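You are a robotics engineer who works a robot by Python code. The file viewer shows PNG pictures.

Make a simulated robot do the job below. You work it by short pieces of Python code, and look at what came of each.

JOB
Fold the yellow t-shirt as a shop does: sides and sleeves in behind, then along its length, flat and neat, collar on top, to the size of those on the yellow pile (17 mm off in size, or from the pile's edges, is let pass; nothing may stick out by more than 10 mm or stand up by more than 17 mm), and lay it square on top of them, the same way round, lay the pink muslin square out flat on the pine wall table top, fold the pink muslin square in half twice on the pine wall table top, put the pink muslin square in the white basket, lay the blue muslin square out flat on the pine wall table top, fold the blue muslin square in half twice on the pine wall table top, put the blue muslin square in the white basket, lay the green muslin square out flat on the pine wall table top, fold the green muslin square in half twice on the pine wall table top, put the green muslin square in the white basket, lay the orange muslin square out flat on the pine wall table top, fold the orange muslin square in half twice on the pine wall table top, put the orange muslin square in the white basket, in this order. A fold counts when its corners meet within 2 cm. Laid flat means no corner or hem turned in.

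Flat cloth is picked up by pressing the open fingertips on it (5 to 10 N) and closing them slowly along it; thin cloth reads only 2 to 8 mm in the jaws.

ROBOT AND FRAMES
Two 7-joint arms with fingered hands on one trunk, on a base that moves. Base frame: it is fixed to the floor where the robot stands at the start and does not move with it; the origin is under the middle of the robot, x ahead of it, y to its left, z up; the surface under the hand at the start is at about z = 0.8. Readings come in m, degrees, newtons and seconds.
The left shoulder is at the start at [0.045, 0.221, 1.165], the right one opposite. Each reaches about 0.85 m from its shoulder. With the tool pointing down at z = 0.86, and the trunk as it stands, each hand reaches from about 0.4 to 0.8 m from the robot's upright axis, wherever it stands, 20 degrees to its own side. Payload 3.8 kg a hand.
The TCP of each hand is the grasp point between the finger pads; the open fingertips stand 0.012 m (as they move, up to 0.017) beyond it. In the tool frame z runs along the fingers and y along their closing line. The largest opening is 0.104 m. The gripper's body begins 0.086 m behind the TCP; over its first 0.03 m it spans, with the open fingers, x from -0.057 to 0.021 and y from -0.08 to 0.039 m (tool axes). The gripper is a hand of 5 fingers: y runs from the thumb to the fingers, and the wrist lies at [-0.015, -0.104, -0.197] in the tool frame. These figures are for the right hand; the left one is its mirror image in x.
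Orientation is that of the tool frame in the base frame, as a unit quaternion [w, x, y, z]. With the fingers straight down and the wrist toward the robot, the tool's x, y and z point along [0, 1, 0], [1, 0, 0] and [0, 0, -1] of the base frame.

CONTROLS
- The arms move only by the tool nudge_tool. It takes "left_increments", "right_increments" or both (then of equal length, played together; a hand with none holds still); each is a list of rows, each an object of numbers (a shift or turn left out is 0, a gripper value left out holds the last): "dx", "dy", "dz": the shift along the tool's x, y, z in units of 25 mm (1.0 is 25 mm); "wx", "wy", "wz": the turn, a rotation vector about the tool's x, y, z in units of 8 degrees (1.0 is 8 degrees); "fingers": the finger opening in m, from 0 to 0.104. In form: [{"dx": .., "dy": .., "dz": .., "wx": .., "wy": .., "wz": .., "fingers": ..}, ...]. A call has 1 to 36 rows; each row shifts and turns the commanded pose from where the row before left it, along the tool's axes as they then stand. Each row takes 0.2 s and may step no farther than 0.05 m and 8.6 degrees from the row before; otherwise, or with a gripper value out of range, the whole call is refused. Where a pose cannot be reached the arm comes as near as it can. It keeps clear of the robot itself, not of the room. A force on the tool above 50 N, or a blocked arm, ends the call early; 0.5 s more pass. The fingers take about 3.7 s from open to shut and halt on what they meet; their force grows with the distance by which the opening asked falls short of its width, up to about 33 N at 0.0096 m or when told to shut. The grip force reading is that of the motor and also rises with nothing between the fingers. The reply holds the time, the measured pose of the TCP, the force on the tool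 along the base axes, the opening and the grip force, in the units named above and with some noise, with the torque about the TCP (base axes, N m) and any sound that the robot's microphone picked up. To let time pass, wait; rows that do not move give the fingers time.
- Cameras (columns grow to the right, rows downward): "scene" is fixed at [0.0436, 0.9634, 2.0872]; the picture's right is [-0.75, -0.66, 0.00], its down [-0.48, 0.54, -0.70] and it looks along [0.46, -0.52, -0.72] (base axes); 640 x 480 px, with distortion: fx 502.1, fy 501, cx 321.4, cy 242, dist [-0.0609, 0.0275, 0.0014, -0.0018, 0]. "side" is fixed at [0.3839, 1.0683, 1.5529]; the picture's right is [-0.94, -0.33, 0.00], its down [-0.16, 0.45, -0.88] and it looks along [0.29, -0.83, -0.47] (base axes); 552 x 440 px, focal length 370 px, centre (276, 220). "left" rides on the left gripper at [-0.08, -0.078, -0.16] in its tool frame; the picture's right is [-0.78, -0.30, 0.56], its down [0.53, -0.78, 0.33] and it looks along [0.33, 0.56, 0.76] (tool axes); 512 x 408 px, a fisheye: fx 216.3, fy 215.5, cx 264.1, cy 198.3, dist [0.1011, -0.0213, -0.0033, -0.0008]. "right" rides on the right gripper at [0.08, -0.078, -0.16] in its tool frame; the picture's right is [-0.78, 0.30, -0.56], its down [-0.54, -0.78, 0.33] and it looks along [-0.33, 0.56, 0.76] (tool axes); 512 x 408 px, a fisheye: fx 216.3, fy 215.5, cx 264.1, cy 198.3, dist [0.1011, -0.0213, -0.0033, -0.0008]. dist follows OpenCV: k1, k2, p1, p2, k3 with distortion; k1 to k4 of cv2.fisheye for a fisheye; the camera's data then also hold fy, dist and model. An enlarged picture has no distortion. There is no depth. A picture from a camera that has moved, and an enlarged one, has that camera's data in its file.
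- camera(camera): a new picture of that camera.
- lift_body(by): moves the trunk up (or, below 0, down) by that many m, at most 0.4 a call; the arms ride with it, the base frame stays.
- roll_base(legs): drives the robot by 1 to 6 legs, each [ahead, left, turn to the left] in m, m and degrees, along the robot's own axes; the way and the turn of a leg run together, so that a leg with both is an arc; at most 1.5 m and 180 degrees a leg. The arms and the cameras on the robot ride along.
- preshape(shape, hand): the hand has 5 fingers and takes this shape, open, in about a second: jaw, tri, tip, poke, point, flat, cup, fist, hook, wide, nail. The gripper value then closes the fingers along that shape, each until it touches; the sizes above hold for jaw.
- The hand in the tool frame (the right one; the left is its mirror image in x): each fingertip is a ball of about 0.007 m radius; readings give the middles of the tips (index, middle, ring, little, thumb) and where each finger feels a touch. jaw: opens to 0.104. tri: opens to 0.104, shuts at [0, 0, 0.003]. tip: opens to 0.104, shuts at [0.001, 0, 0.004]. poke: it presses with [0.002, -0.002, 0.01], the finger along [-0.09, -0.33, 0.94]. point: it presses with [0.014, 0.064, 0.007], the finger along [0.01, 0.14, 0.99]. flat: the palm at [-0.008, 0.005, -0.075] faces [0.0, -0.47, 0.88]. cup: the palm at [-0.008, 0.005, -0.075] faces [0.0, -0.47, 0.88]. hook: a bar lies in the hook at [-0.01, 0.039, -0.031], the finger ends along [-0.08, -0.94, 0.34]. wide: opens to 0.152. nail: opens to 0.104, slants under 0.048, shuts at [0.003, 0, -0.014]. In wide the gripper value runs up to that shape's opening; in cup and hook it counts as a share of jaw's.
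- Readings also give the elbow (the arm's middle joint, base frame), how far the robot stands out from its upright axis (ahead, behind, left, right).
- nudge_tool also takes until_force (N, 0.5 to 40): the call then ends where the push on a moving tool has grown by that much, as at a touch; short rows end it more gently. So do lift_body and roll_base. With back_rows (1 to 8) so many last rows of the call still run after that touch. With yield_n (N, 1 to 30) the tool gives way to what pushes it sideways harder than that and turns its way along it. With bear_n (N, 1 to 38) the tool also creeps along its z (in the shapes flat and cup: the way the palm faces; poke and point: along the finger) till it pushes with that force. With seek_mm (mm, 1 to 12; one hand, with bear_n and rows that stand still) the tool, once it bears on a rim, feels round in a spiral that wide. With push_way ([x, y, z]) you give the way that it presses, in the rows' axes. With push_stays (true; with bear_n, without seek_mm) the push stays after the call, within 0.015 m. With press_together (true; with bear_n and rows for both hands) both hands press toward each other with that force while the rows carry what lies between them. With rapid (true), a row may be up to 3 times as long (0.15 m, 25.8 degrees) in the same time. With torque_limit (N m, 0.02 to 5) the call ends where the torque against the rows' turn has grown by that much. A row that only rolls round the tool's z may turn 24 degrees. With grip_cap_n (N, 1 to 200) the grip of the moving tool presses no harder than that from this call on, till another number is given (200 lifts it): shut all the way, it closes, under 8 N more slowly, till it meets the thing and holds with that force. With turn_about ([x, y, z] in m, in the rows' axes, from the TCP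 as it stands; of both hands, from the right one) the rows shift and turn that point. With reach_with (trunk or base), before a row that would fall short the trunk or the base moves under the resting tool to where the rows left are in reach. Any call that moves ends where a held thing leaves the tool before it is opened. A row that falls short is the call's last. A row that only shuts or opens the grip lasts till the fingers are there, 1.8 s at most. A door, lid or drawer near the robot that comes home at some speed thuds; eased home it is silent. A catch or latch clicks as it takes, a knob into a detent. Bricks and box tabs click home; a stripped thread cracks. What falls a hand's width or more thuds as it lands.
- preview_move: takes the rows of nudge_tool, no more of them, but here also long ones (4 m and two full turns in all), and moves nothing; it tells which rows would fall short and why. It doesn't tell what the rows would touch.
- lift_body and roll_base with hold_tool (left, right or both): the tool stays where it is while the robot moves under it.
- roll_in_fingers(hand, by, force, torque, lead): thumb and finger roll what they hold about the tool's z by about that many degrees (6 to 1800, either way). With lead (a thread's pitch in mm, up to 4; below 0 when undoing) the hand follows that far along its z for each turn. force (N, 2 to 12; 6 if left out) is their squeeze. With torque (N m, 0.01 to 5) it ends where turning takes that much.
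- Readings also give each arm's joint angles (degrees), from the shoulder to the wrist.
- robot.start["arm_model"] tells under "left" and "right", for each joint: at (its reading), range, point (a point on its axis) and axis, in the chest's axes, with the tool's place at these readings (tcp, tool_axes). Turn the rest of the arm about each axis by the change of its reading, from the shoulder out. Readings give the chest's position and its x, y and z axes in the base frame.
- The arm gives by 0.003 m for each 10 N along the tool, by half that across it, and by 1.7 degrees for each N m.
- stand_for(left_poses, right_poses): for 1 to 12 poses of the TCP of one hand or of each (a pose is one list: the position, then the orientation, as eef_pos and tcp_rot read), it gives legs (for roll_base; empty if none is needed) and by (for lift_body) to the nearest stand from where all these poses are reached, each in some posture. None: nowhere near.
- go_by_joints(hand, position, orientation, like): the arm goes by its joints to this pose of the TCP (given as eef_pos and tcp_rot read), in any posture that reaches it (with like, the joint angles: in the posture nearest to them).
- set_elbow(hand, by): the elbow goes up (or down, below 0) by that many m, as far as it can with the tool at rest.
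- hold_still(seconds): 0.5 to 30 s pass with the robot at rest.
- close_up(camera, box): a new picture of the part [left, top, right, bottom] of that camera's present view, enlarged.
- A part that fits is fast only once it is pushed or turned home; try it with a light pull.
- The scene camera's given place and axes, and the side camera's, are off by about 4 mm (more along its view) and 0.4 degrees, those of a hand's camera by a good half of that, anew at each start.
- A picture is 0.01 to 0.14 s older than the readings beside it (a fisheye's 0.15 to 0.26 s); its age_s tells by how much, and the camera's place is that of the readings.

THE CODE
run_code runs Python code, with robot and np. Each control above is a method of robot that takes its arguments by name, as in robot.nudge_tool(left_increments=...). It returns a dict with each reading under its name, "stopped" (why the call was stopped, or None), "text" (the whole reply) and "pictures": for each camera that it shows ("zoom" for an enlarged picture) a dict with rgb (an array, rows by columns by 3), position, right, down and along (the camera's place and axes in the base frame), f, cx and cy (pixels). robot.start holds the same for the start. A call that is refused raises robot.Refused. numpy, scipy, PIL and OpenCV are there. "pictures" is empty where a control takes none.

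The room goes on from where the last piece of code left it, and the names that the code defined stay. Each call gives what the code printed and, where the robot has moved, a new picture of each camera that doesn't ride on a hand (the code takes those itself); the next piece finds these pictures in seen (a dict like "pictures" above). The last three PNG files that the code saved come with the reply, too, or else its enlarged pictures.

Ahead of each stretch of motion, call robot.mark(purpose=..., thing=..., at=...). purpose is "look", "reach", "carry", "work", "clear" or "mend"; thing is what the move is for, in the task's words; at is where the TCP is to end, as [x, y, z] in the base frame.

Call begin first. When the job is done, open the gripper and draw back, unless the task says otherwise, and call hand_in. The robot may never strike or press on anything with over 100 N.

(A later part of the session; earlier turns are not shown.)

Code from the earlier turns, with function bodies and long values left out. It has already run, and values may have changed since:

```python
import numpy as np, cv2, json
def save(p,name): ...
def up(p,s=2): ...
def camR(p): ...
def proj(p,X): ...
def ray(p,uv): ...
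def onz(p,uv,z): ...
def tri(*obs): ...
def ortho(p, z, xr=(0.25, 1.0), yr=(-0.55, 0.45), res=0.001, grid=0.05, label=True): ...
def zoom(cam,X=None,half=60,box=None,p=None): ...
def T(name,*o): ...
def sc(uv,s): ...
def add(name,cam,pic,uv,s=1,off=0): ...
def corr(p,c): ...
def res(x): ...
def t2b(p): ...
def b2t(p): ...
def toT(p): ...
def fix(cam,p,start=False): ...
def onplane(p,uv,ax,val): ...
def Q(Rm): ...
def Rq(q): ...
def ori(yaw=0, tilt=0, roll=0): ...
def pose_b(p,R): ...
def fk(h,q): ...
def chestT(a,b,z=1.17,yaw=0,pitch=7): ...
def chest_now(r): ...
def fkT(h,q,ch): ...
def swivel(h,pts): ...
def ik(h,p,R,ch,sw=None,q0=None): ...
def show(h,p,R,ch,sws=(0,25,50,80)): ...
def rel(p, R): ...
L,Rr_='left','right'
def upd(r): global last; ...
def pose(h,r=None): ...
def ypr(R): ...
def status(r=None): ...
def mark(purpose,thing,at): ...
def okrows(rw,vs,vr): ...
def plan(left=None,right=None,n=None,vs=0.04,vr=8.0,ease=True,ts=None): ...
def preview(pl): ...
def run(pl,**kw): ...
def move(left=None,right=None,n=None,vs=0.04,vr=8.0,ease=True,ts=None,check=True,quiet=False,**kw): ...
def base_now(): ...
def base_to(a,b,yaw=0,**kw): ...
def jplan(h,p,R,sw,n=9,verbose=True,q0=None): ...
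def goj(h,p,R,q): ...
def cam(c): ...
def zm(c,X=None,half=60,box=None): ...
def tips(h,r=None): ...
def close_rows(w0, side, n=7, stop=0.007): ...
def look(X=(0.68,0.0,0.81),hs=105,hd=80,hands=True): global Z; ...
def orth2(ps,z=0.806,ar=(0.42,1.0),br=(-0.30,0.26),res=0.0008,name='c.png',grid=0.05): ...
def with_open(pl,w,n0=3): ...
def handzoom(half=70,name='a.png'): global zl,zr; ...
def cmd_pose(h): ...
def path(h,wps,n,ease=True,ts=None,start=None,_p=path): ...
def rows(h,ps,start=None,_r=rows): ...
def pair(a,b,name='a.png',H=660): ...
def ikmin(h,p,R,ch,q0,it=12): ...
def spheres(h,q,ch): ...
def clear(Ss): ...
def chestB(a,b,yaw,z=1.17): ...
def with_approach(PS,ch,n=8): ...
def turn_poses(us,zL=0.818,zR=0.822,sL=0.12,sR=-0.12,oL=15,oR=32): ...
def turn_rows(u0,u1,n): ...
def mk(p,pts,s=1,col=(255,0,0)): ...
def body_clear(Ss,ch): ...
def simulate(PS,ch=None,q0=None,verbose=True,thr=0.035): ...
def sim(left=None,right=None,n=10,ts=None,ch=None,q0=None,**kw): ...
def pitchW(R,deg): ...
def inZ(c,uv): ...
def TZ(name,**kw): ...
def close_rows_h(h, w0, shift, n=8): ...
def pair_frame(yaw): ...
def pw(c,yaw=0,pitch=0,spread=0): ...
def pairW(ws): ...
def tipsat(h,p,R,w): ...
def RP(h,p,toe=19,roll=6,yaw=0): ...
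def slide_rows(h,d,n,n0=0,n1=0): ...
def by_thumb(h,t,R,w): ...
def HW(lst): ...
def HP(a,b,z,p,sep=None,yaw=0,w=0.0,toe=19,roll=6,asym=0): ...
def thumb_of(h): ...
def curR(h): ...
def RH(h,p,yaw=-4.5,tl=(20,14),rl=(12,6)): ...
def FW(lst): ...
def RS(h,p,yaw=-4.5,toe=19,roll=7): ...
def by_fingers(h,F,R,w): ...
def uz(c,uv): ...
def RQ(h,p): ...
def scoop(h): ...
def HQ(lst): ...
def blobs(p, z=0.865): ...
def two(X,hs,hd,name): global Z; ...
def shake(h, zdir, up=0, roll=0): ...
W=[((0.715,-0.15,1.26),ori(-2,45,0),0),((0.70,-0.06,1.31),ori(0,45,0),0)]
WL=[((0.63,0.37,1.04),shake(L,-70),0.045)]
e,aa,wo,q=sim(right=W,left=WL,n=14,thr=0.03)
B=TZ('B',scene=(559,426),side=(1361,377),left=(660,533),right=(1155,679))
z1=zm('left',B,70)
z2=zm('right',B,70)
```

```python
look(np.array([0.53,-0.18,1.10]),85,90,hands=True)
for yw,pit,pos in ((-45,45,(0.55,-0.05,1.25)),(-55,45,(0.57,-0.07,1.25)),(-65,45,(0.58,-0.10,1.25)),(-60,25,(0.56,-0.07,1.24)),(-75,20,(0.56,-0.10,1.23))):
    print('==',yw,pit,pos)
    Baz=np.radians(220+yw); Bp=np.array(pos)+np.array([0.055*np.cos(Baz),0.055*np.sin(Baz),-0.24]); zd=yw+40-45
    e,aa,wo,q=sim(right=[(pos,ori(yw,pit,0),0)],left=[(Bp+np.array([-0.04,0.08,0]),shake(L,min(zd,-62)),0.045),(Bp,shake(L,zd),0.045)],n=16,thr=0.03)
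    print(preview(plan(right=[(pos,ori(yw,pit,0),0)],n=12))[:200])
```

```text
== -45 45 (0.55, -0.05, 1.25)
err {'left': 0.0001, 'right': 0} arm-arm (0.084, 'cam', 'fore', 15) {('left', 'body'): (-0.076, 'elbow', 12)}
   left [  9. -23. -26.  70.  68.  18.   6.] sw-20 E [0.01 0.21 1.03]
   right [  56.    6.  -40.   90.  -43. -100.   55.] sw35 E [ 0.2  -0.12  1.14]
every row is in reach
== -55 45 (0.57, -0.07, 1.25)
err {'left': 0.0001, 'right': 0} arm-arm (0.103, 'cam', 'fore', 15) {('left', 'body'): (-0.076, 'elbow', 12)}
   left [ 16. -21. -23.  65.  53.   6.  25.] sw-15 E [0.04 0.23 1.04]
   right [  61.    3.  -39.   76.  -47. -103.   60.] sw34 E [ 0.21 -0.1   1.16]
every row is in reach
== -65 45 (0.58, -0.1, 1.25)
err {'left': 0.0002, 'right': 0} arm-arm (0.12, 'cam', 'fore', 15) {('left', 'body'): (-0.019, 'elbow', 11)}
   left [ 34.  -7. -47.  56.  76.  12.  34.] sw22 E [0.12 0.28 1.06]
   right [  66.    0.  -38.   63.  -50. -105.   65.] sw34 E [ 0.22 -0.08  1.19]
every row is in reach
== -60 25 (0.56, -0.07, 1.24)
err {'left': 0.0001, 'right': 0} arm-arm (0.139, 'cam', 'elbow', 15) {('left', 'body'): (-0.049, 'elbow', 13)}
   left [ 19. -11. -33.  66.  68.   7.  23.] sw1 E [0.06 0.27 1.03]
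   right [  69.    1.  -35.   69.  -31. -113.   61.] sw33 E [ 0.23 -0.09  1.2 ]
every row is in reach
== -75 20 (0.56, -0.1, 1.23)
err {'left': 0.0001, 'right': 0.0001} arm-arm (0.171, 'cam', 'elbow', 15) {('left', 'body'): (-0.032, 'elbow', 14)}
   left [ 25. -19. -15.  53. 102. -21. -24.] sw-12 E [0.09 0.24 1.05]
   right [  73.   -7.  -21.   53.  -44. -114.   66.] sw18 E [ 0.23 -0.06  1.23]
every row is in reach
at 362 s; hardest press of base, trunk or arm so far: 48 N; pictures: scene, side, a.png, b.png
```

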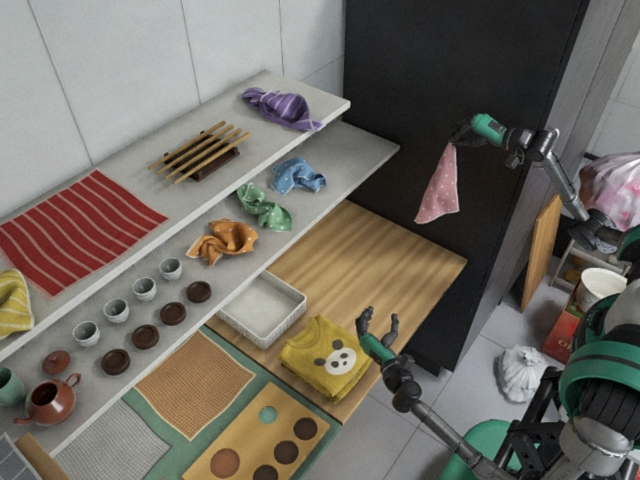

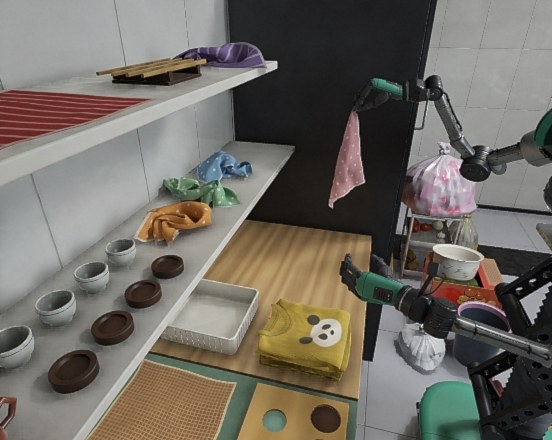

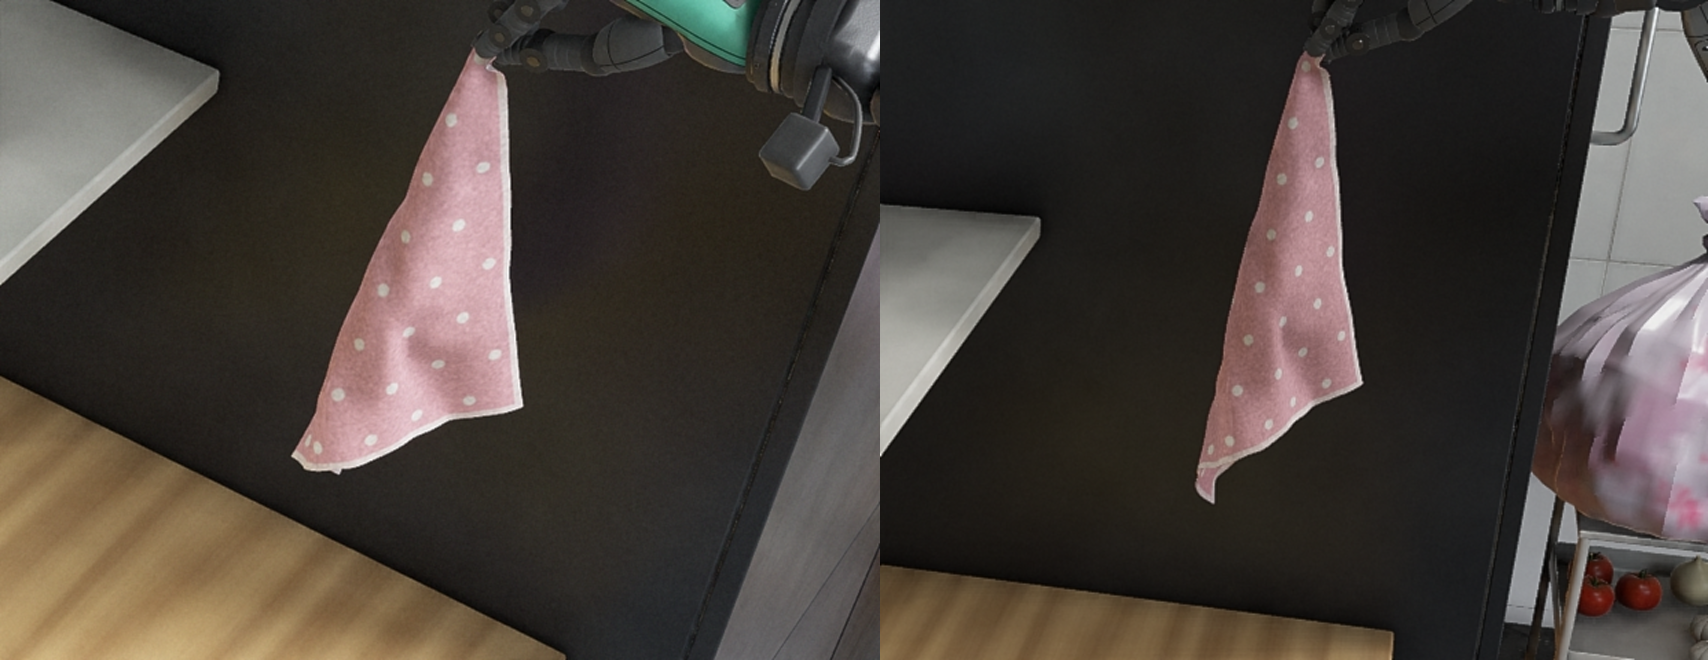

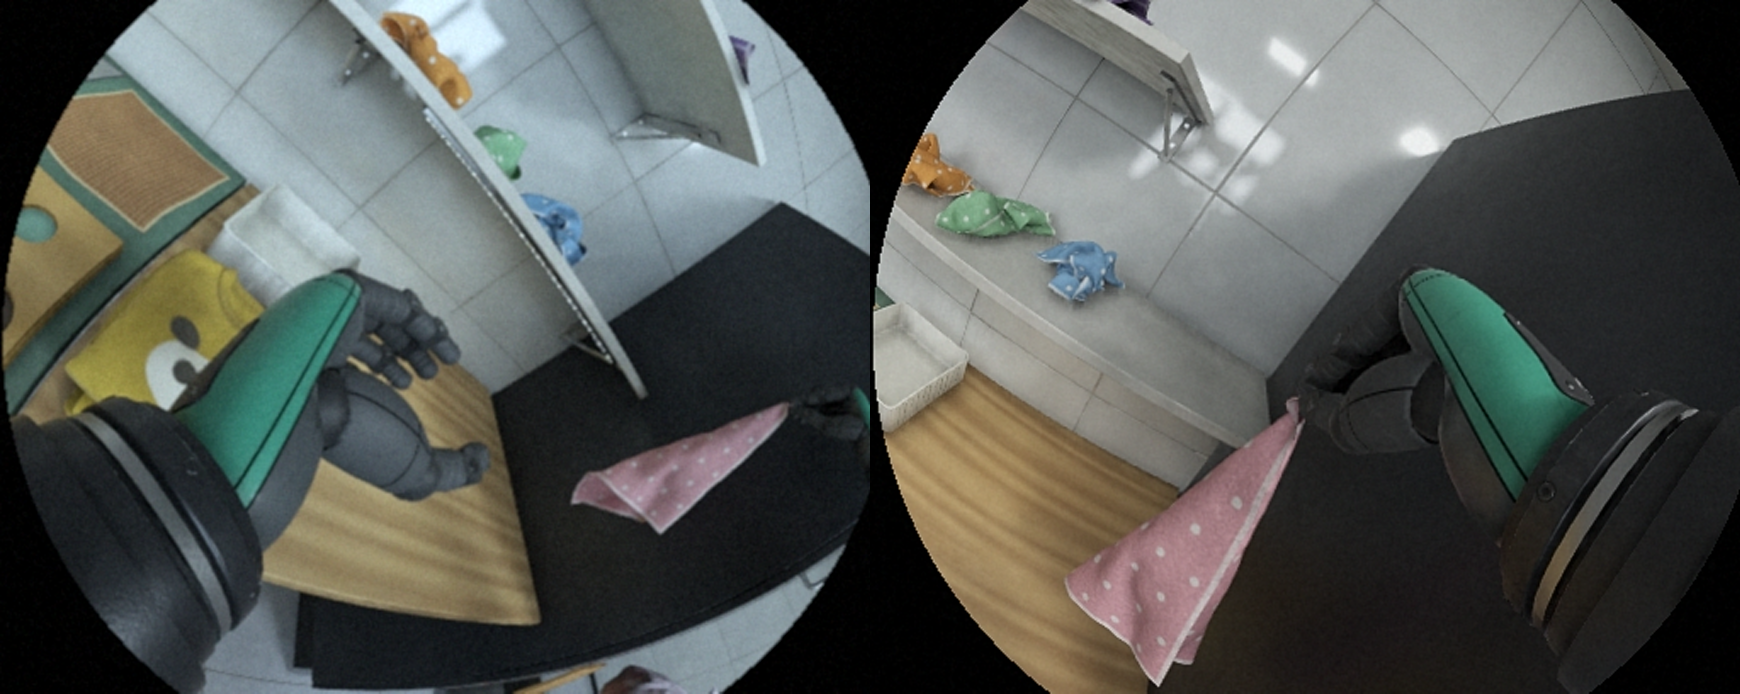

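```python
TZ('B',scene=(523,407),side=(1362,383),left=(661,533),right=(1158,685))
for yw,pit,pos in ((-65,45,(0.60,-0.04,1.24)),(-70,45,(0.60,-0.06,1.24)),(-70,50,(0.62,-0.03,1.23))):
    print('==',yw,pit,pos)
    Baz=np.radians(220+yw); Bp=np.array(pos)+np.array([0.045*np.cos(Baz),0.045*np.sin(Baz),-0.24]); zd=-68
    e,aa,wo,q=sim(right=[(pos,ori(yw,pit,0),0)],left=[(Bp+np.array([-0.05,0.09,0]),shake(L,-70),0.045)],n=12,thr=0.03)
    e,aa,wo,q=sim(left=[(Bp,shake(L,zd),0.045)],n=6,q0=q,thr=0.03)
    print(preview(plan(right=[(pos,ori(yw,pit,0),0)],n=12))[:200])
```

```text
B [ 0.4773 -0.205   1.0545] [array([-1. , -0.2]), array([-0.2,  0.6]), array([0.4, 0.1]), array([0.2, 0.3])]
== -65 45 (0.6, -0.04, 1.24)
err {'left': 0.0001, 'right': 0.0001} arm-arm (0.17, 'cam', 'fore', 11) {('left', 'body'): (0.007, 'elbow', 11)}
   left [ 13.  -0. -20.  80.  91. -13.   3.] sw5 E [0.03 0.33 1.01]
   right [  74.  -11.  -39.   42.  -50. -103.   74.] sw34 E [ 0.23 -0.03  1.23]
err {'left': 0.0001} arm-arm (0.145, 'cam', 'fore', 5) {('left', 'body'): (-0.03, 'elbow', 4)}
   left [ 25. -22.  -7.  55. 103. -15. -30.] sw-19 E [0.09 0.23 1.06]
every row is in reach
== -70 45 (0.6, -0.06, 1.24)
err {'left': 0.0001, 'right': 0.0002} arm-arm (0.173, 'cam', 'fore', 11) {('left', 'body'): (-0.0, 'elbow', 11)}
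   left [ 14.  -2. -21.  78.  91. -12.   1.] sw3 E [0.04 0.32 1.01]
   right [  78.  -13.  -37.   33.  -51. -103.   77.] sw33 E [ 0.23 -0.02  1.25]
err {'left': 0.0001} arm-arm (0.15, 'cam', 'fore', 5) {('left', 'body'): (-0.034, 'elbow', 3)}
   left [ 27. -22.  -9.  51. 114. -13. -41.] sw-18 E [0.09 0.23 1.06]
every row is in reach
== -70 50 (0.62, -0.03, 1.23)
err {'left': 0, 'right': 0.0175} arm-arm (0.165, 'cam', 'wrist', 11) {('left', 'body'): (0.002, 'elbow', 11)}
   left [ 16.  -3. -15.  73.  97. -18.  -7.] sw1 E [0.05 0.32 1.02]
   right [ 80. -18. -39.  21. -53. -99.  84.] sw35 E [0.22 0.01 1.26]
err {'left': 0.0001} arm-arm (0.147, 'cam', 'fore', 5) {('left', 'body'): (-0.018, 'elbow', 2)}
   left [ 31. -22.   0.  45. 108. -20. -39.] sw-23 E [0.11 0.23 1.07]
right hand would fall short: row 12 (row 12: the arm is stretched; short by 0.009 m and 3.0 degrees; the last pose is in reach with the trunk moved by -0.15 m; with reach_with the robot looks for a pl
at 362 s; hardest press of base, trunk or arm so far: 48 N; pictures: scene, side
```

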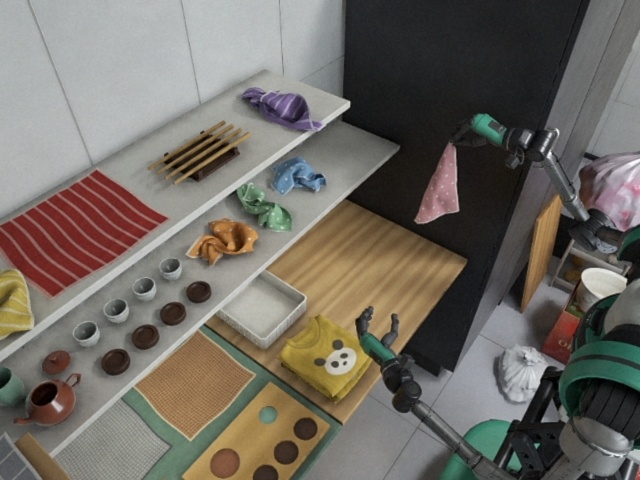

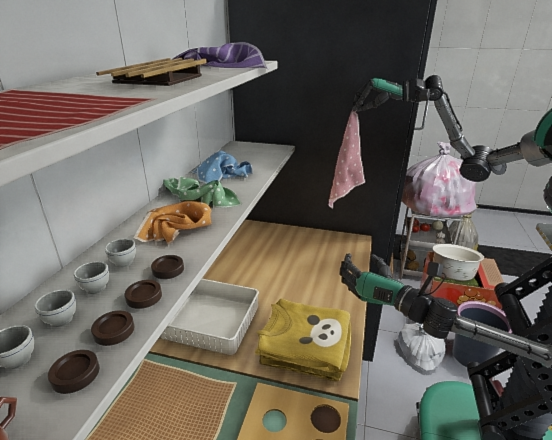

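```python
yw,pit,pos=-65,45,(0.585,-0.04,1.25)
Baz=np.radians(220+yw); Bp=np.array(pos)+np.array([0.035*np.cos(Baz),0.035*np.sin(Baz),-0.24]); print(Bp)
for zd0,zd,upv,rl in ((-70,-68,-20,0),(-70,-68,-20,15),(-70,-68,-20,-15),(-85,-72,-15,0),(-85,-72,0,0),(-70,-68,15,0),(-80,-75,-30,0)):
    print('==',zd0,zd,upv,rl)
    zz=shake(L,zd0,upv,rl)[:,2]
    e,aa,wo,q=sim(right=[(pos,ori(yw,pit,0),0)],left=[(Bp-0.09*zz,shake(L,zd0,upv,rl),0.045)],n=12,thr=0.03,verbose=False)
    print(q[L].round(0),wo[(L,'body')],aa)
    e,aa,wo,q=sim(left=[(Bp,shake(L,zd,upv,rl),0.045)],n=6,q0=q,thr=0.03)
```

```text
[ 0.5533 -0.0252  1.01  ]
== -70 -68 -20 0
[ 17.  -6. -18.  91.  20. -36.  57.] (-0.007, 'elbow', 11) (0.069, 'cam', 'fore', 11)
err {'left': 0} arm-arm (0.069, 'cam', 'fore', 0) {('left', 'body'): (-0.03, 'elbow', 3)}
   left [ 24. -19. -17.  70.   8. -24.  59.] sw-11 E [0.08 0.24 1.05]
== -70 -68 -20 15
[ 18.  -1. -21.  88.  37. -24.  35.] (0.015, 'elbow', 11) (0.09, 'cam', 'fore', 11)
err {'left': 0} arm-arm (0.091, 'cam', 'fore', 0) {('left', 'body'): (-0.012, 'elbow', 4)}
   left [ 26. -13. -22.  67.  30. -13.  34.] sw-2 E [0.09 0.26 1.05]
== -70 -68 -20 -15
[ 19.  -8. -17.  92.  12. -48.  74.] (-0.014, 'elbow', 11) (0.059, 'cam', 'fore', 11)
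err {'left': 0} arm-arm (0.059, 'cam', 'fore', 0) {('left', 'body'): (-0.025, 'elbow', 2)}
   left [ 26. -19. -18.  72.  -1. -36.  81.] sw-10 E [0.09 0.24 1.06]
== -85 -72 -15 0
[ 32.   9. -29.  74.  71. -29.  31.] (0.086, 'elbow', 11) (0.097, 'cam', 'wrist', 11)
err {'left': 0} arm-arm (0.098, 'cam', 'wrist', 0) {('left', 'body'): (-0.004, 'elbow', 5)}
   left [ 27. -12. -22.  67.  27. -19.  53.] sw-1 E [0.1  0.27 1.05]
== -85 -72 0 0
[ 28.  -1. -16.  60. 102. -34.  -6.] (0.042, 'elbow', 11) (0.165, 'cam', 'wrist', 11)
err {'left': 0.0001} arm-arm (0.141, 'cam', 'fore', 5) {('left', 'body'): (-0.014, 'elbow', 5)}
   left [ 26. -17. -14.  57.  99. -15. -19.] sw-10 E [0.09 0.25 1.05]
== -70 -68 15 0
[ 18. -19.   4.  57. 117. -36. -39.] (-0.048, 'elbow', 11) (0.226, 'elbow', 'elbow', 11)
err {'left': 0.0001} arm-arm (0.171, 'elbow', 'elbow', 5) {('left', 'body'): (-0.043, 'elbow', 0)}
   left [ 30. -23.  -3.  39. 143. -31. -64.] sw-22 E [0.11 0.23 1.07]
== -80 -75 -30 0
[ 32.   5. -27.  85.  32. -45.  57.] (0.07, 'elbow', 11) (0.041, 'cam', 'fore', 11)
err {'left': 0} arm-arm (0.046, 'cam', 'fore', 0) {('left', 'body'): (0.026, 'elbow', 5)}
   left [ 33.  -8. -29.  69.  14. -35.  65.] sw9 E [0.12 0.28 1.06]
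at 362 s; hardest press of base, trunk or arm so far: 48 N; pictures: none, as the robot has not moved
```

```python
Rl=shake(L,-80,-18,10); pl_=Bp-0.09*Rl[:,2]
Wr=[(pos,ori(yw,pit,0),0)]; Wl=[(pl_,Rl,0.04)]
e,aa,wo,q=sim(right=Wr,left=Wl,n=12,thr=0.03)
sim(left=[(Bp,shake(L,-75,-18,10),0.04)],n=6,q0=q,thr=0.03)
mark('reach','pink muslin square',Bp)
r=move(right=Wr,left=Wl,n=16)
import time
def settle_look(X,hs,hd,hands=True):
    for _ in range(3): cam('side')
    look(X,hs,hd,hands)
settle_look(np.array([0.56,-0.02,1.05]),85,90)
```

```text
err {'left': 0, 'right': 0.0002} arm-arm (0.104, 'cam', 'fore', 11) {}
   left [ 28.   9. -28.  78.  65. -25.  26.] sw22 E [0.11 0.37 1.04]
   right [  72.   -9.  -40.   50.  -50. -106.   70.] sw34 E [ 0.23 -0.04  1.22]
err {'left': 0} arm-arm (0.099, 'cam', 'fore', 1) {('left', 'body'): (0.024, 'elbow', 5)}
   left [ 31.  -7. -29.  64.  49. -15.  30.] sw10 E [0.11 0.29 1.05]
t 365.5 base [-0.067  0.118] -0.05 chest z 1.292
  left [0.5399 0.0597 1.0372] ytr [-19.2  27.6 -69.6] w 0.0406 g 0.0 F [-0.9 -1.5  0.1] E [0.11 0.39 1.05] sw27 [ 30  12 -32  79  66 -22  30]
  right [ 0.5868 -0.0382  1.2496] ytr [-64.9  45.   -0. ] w 0.0 g 16.2 F [ 0.1 -0.2  0.2] E [ 0.23 -0.04  1.22] sw41 [  74   -7  -45   50  -44 -108   72]
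at 367 s; hardest press of base, trunk or arm so far: 48 N; pictures: scene, side, a.png, b.png
```

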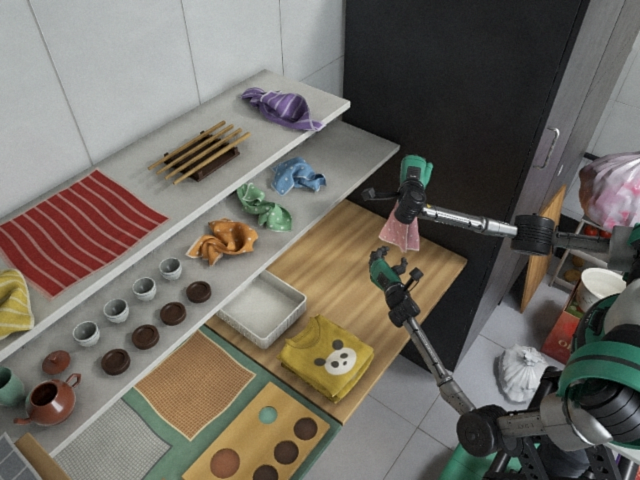

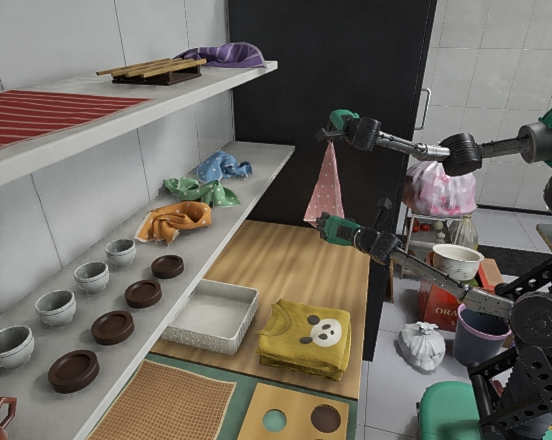

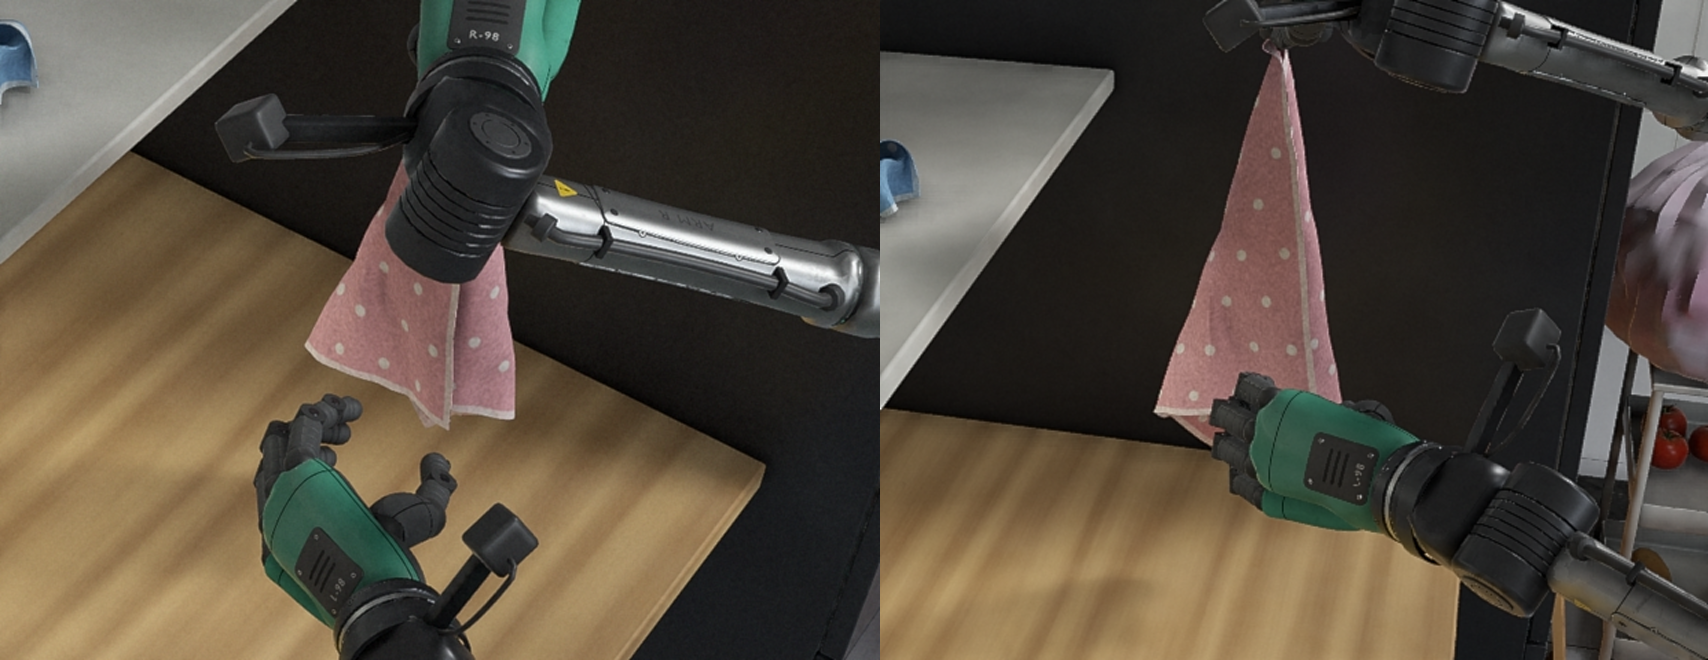

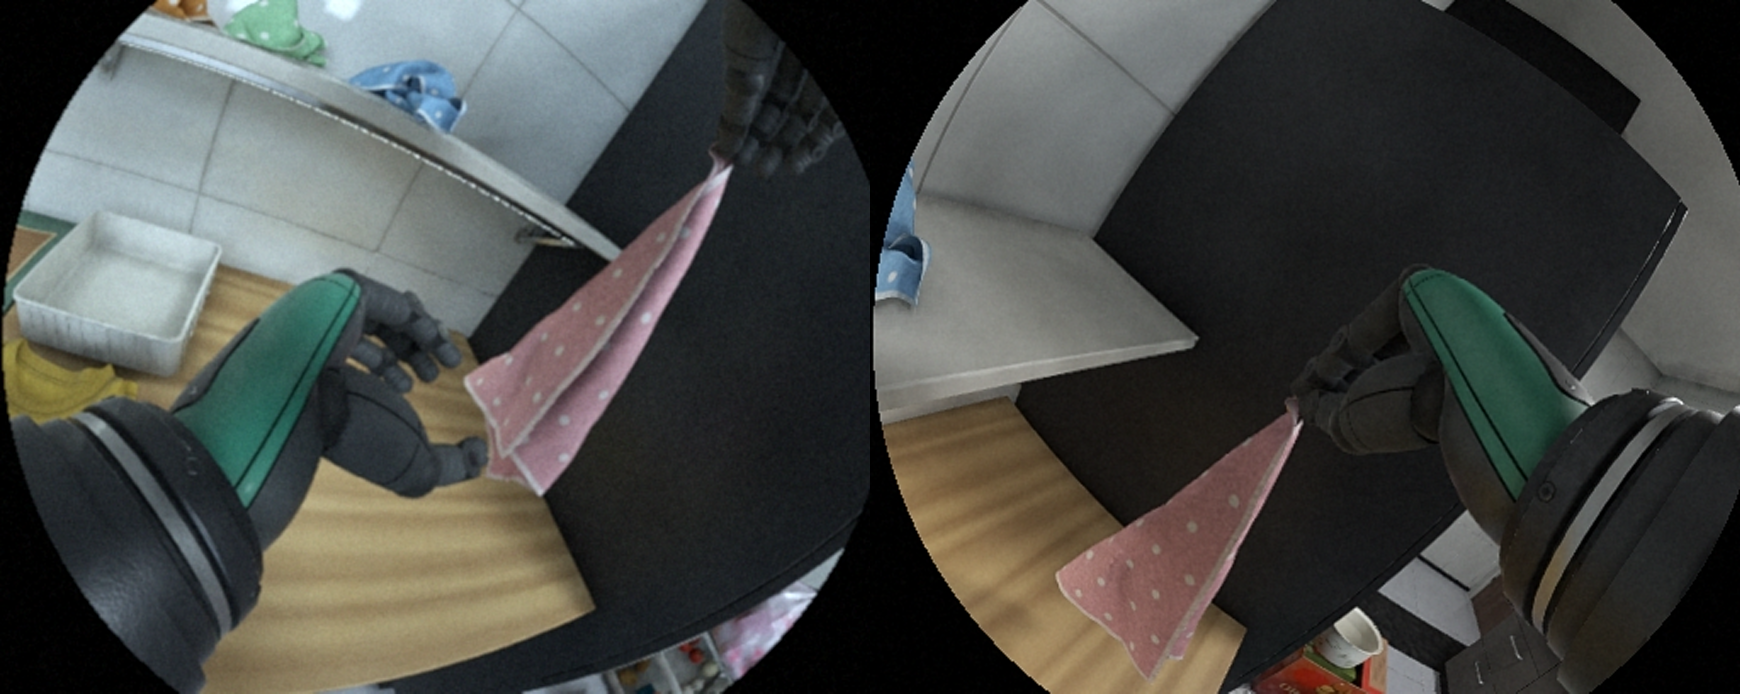

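```python
def look4(X,hs=45,hd=50,hh=60):
    # four enlarged views, 2x2, each 800x640
    global Z4
    Z4={c:zm(c,X,h) for c,h in(('scene',hs),('side',hd),('left',hh),('right',hh))}
    im=[cv2.resize(Z4[c]['rgb'],(800,int(round(800*Z4[c]['rgb'].shape[0]/Z4[c]['rgb'].shape[1]))),interpolation=cv2.INTER_CUBIC) for c in Z4]
    im=[np.pad(i,((0,640-i.shape[0]),(0,0),(0,0))) if i.shape[0]<640 else i[:640] for i in im]
    save(np.hstack(im[:2]),'a.png'); save(np.hstack(im[2:]),'b.png')
def in4(c,uv):
    s=800/Z4[c]['rgb'].shape[1]; u=uv[0]-(800 if c in('side','right') else 0)
    return (Z4[c],sc((u,uv[1]),s))
def T4(name,**kw): return T(name,*[in4(c,uv) for c,uv in kw.items()])
def to4(X):
    return {c:tuple(((np.array(proj(Z4[c],np.array(X))).ravel()[:2]+0.5)*800/Z4[c]['rgb'].shape[1]-0.5+np.array([800 if c in('side','right') else 0,0])).round(0)) for c in Z4}
look4(np.array([0.55,-0.01,1.01]),45,50,65)
print(to4((0.55,-0.01,1.01)))
```

```text
{'scene': (np.float64(401.0), np.float64(306.0)), 'side': (np.float64(1200.0), np.float64(323.0)), 'left': (np.float64(374.0), np.float64(371.0)), 'right': (np.float64(1415.0), np.float64(433.0))}
at 367 s; hardest press of base, trunk or arm so far: 48 N; pictures: a.png, b.png
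```

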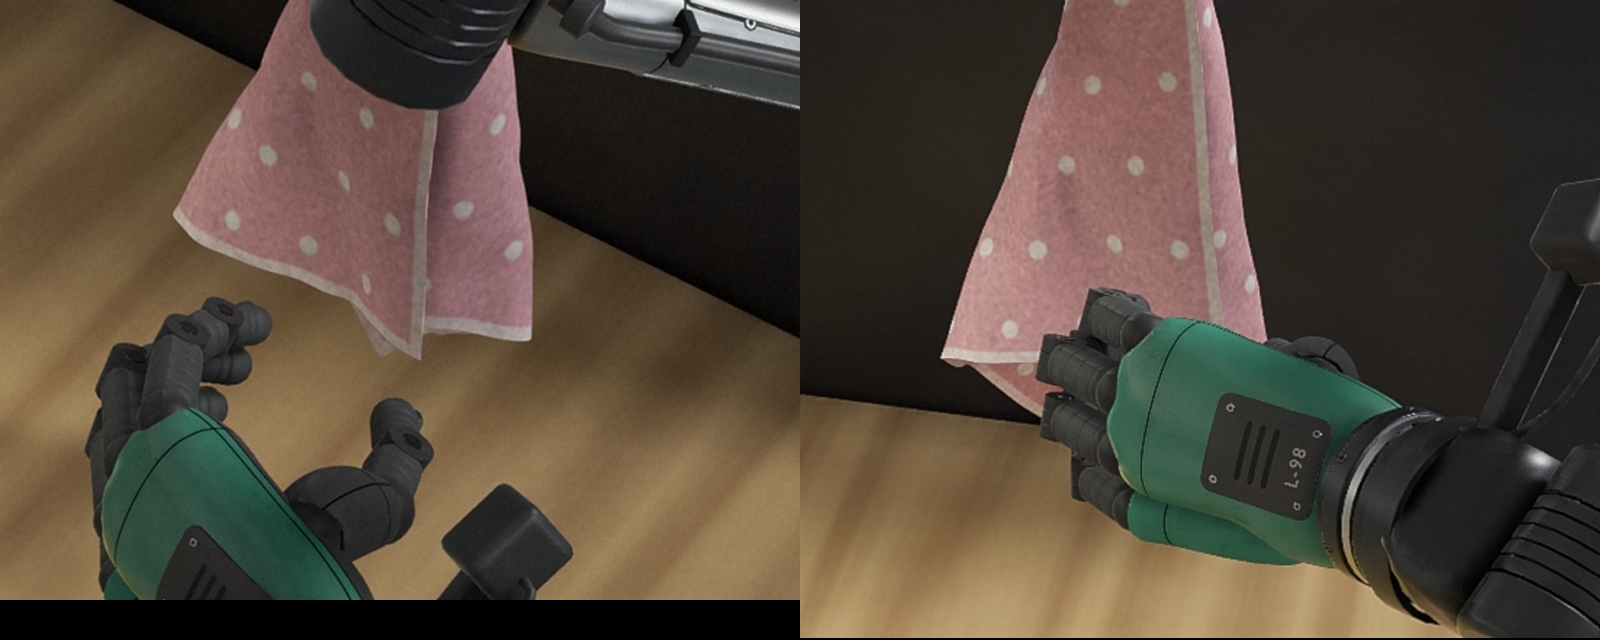

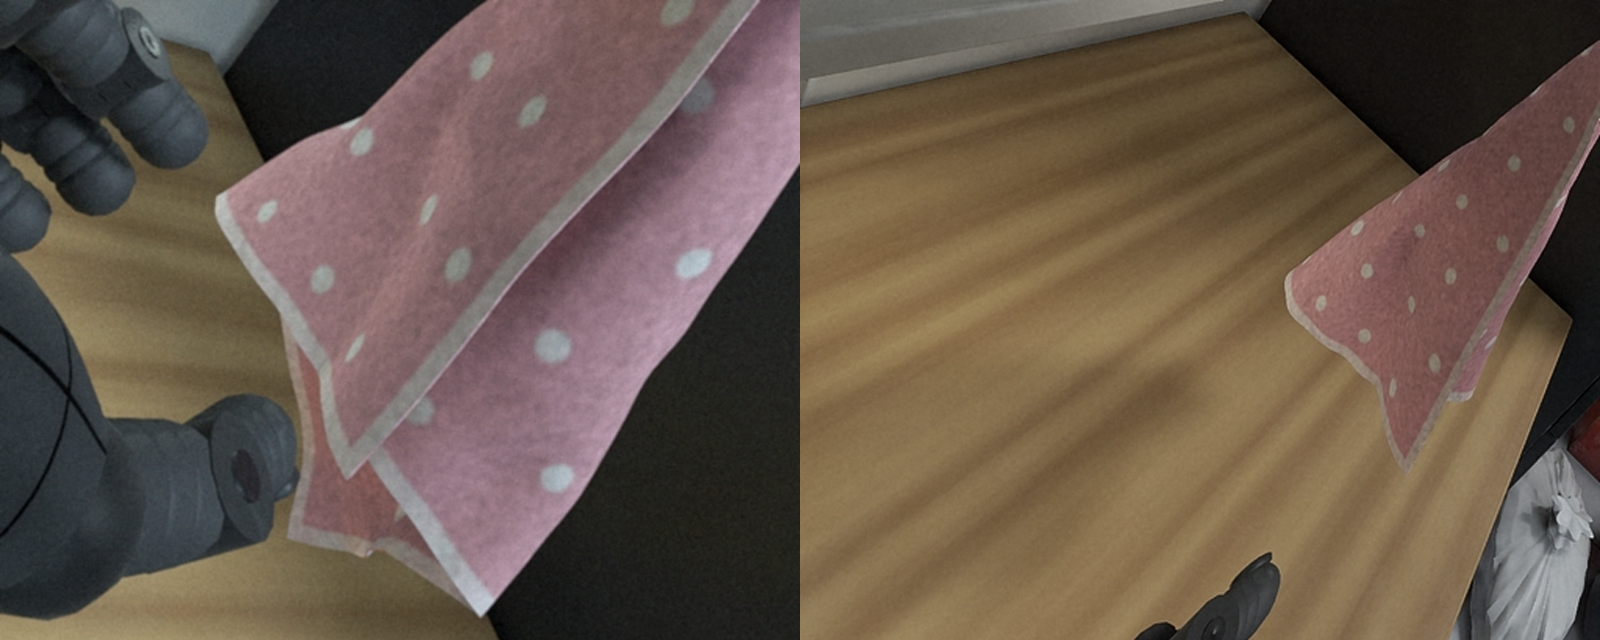

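```python
B=T4('B',scene=(420,360),left=(347,479),right=(1406,472))
T4('B',scene=(420,360),left=(347,479)); T4('B',left=(347,479),right=(1406,472))
d1=T4('d1',scene=(367,284),left=(355,347),right=(1393,387))
d4=T4('d4',scene=(392,224),left=(457,265),right=(1435,363),side=(1179,250))
d2=T4('d2',scene=(308,245),left=(322,278),right=(1365,336))
d5=T4('d5',scene=(344,181),left=(428,209),right=(1411,304),side=(1114,243))
D=T4('D',scene=(531,340),left=(484,616),right=(1471,400))
T4('thumb',scene=(393,418),left=(250,437)); T4('index',scene=(252,322),left=(165,128)); print(tips('left'))
```

```text
B [ 0.5398 -0.0119  0.9878] [array([1.4, 0.6]), array([-5.2, -2.4]), array([ 2.2, -1.8])]
B [ 0.5404 -0.0144  0.9863] [array([ 2.7, -0.9]), array([-3.2, -1.1])]
B [ 0.5396 -0.0122  0.9876] [array([-4.9, -1.3]), array([ 2.5, -1.7])]
d1 [ 0.5701 -0.0254  0.9951] [array([1.2, 0.5]), array([-4.1, -1.6]), array([ 1.8, -1.3])]
d4 [ 0.5618 -0.02    1.0343] [array([ 2.3, -0.1]), array([-2.8, -4.1]), array([ 1.9, -0.8]), array([-0.5,  2.1])]
d2 [ 0.5996 -0.0364  0.9869] [array([1.3, 0.8]), array([-3.6, -1.5]), array([ 1.7, -1.3])]
d5 [ 0.5895 -0.0362  1.0257] [array([ 2. , -0.8]), array([-2.7, -4. ]), array([ 2.5, -0.5]), array([-0.9,  2.7])]
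D [ 0.5229 -0.0653  0.9629] [array([1.5, 2. ]), array([-7. , -4.6]), array([ 2.8, -1.8])]
thumb [0.5195 0.0483 1.0257] [array([ 1.6, -1.1]), array([-3.2,  0. ])]
index [0.5719 0.0555 1.0424] [array([-0.3,  0.7]), array([ 1. , -0.1])]
[[0.5672 0.0569 1.0465]
 [0.5699 0.063  1.0302]
 [0.5703 0.0721 1.0154]
 [0.5723 0.0875 1.0064]
 [0.5129 0.0531 1.031 ]]
at 367 s; hardest press of base, trunk or arm so far: 48 N; pictures: none, as the robot has not moved
```

```python
def by_index(h,F,R,w):
    s=-1 if h==L else 1
    return (np.array(F)-R@np.array([s*0.006,0.007+w/2,0.004]),R,w)
Rl=shake(L,-72,-15,10)
wp=by_index(L,(0.567,-0.015,1.011),Rl,0.04); print(wp[0]); print(tipsat(L,wp[0],Rl,0.04))
e,aa,wo,q=sim(left=[wp],n=6,thr=0.03)
mark('reach','pink muslin square',wp[0])
r=move(left=[wp],n=7)
for _ in range(2): cam('side')
look4(np.array([0.55,-0.015,1.005]),30,36,55)
```

```text
[ 0.5407 -0.0166  1.0018]
[[ 0.567 -0.015  1.011]
 [ 0.568 -0.01   0.995]
 [ 0.57  -0.001  0.98 ]
 [ 0.566  0.017  0.969]
 [ 0.515 -0.026  0.997]]
err {'left': 0} arm-arm (0.106, 'cam', 'fore', 0) {('left', 'body'): (0.009, 'elbow', 5)}
   left [ 26.  -6. -29.  68.  45. -10.  35.] sw8 E [0.09 0.3  1.04]
t 368.8 base [-0.067  0.118] -0.05 chest z 1.292
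  left [ 0.5405 -0.0161  1.0008] ytr [-17.3  34.2 -71.7] w 0.0406 g 0.1 F [-0.8 -1.3  0.4] E [0.1  0.31 1.04] sw11 [ 27  -4 -32  68  41  -9  41]
  right [ 0.587  -0.038   1.2492] ytr [-64.8  44.9  -0.2] w 0.0 g 16.2 F [ 0.2 -0.1  0.2] E [ 0.23 -0.04  1.23] sw41 [  74   -7  -45   50  -44 -108   72]
at 369 s; hardest press of base, trunk or arm so far: 48 N; pictures: scene, side, a.png, b.png
```

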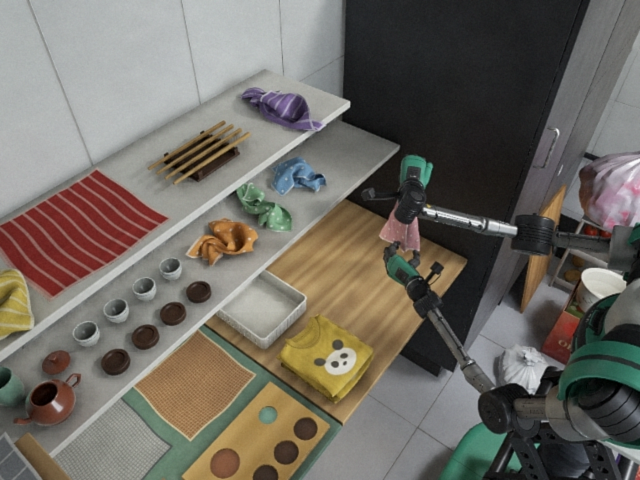

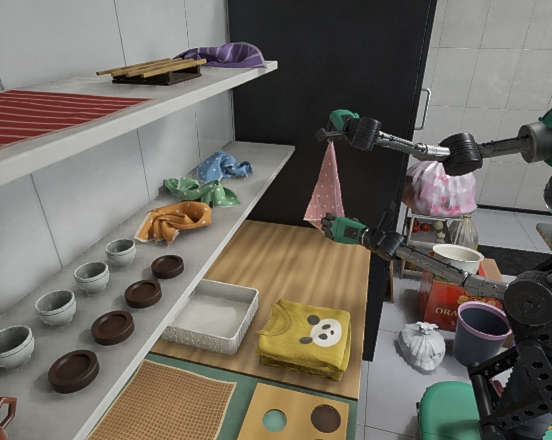

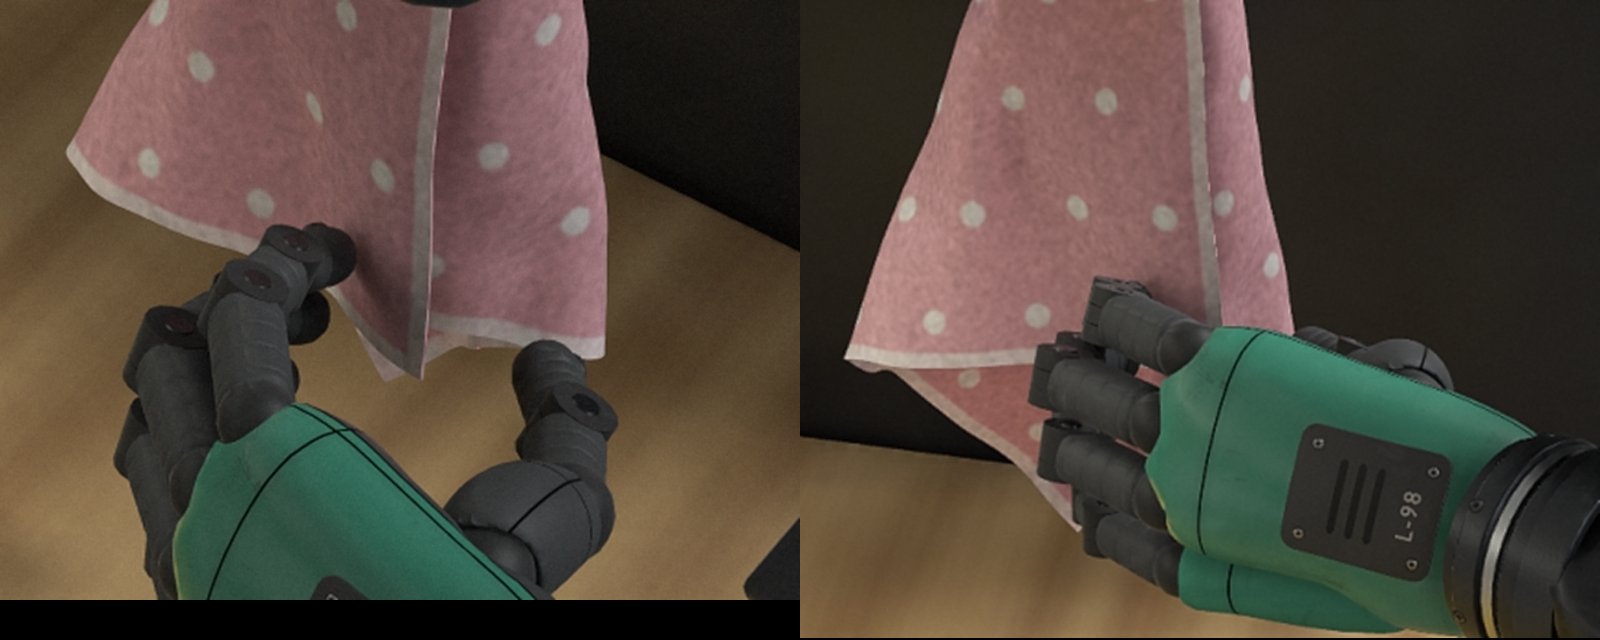

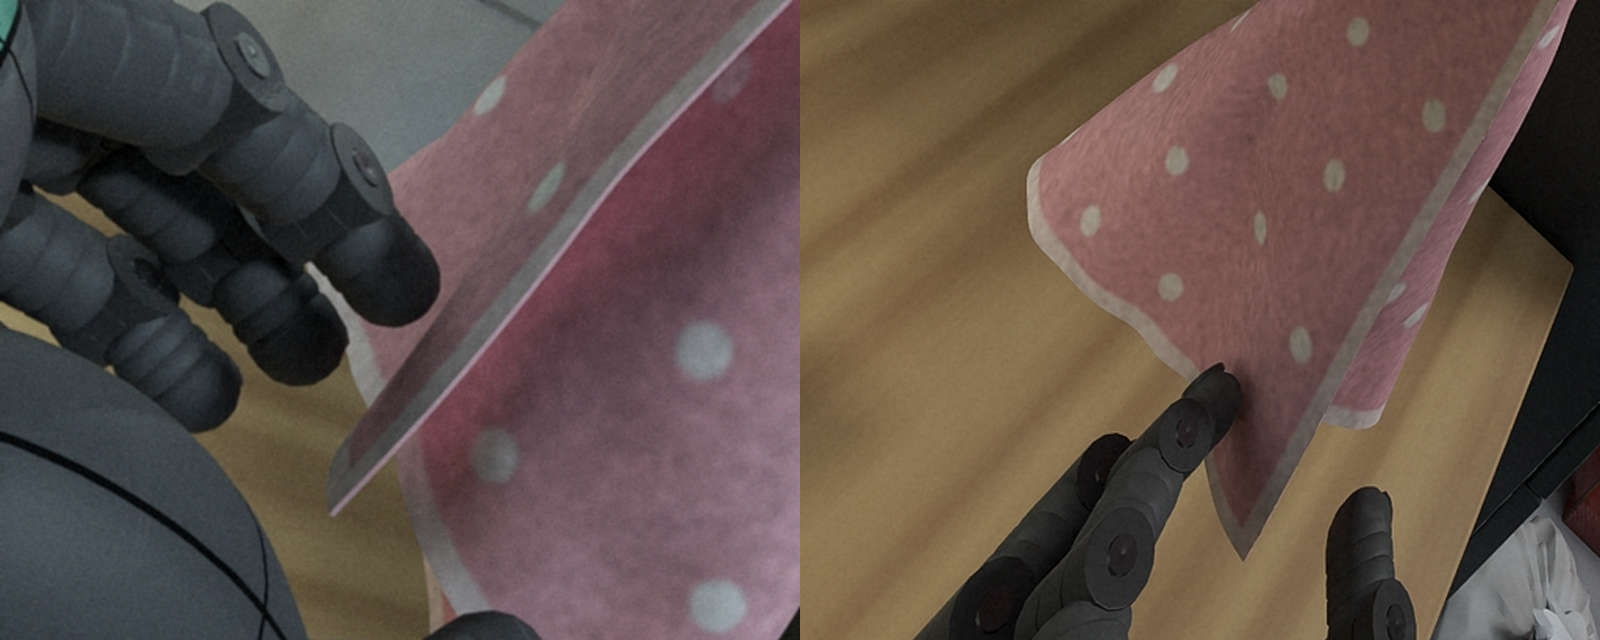

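```python
rows_=close_rows(0.04,0.85,n=8,stop=0.002)
for i in range(4): rows_[i]['dz']=0.001/0.025
r=upd(robot.nudge_tool(left_increments=rows_,grip_cap_n=16)); status()
look4(np.array([0.56,-0.015,1.005]),30,36,55)
```

```text
t 371.6 base [-0.067  0.118] -0.05 chest z 1.292
  left [ 0.5571 -0.0164  1.0026] ytr [-17.3  34.2 -71.7] w 0.008 g 16.6 F [-0.9 -1.4  0.2] E [0.12 0.31 1.05] sw18 [ 32  -2 -36  63  40  -6  48]
  right [ 0.587  -0.0381  1.2492] ytr [-64.9  44.9  -0.1] w 0.0 g 15.6 F [ 0.2 -0.3  0.2] E [ 0.23 -0.04  1.22] sw41 [  74   -7  -45   50  -44 -108   72]
at 372 s; hardest press of base, trunk or arm so far: 48 N; pictures: scene, side, a.png, b.png
```

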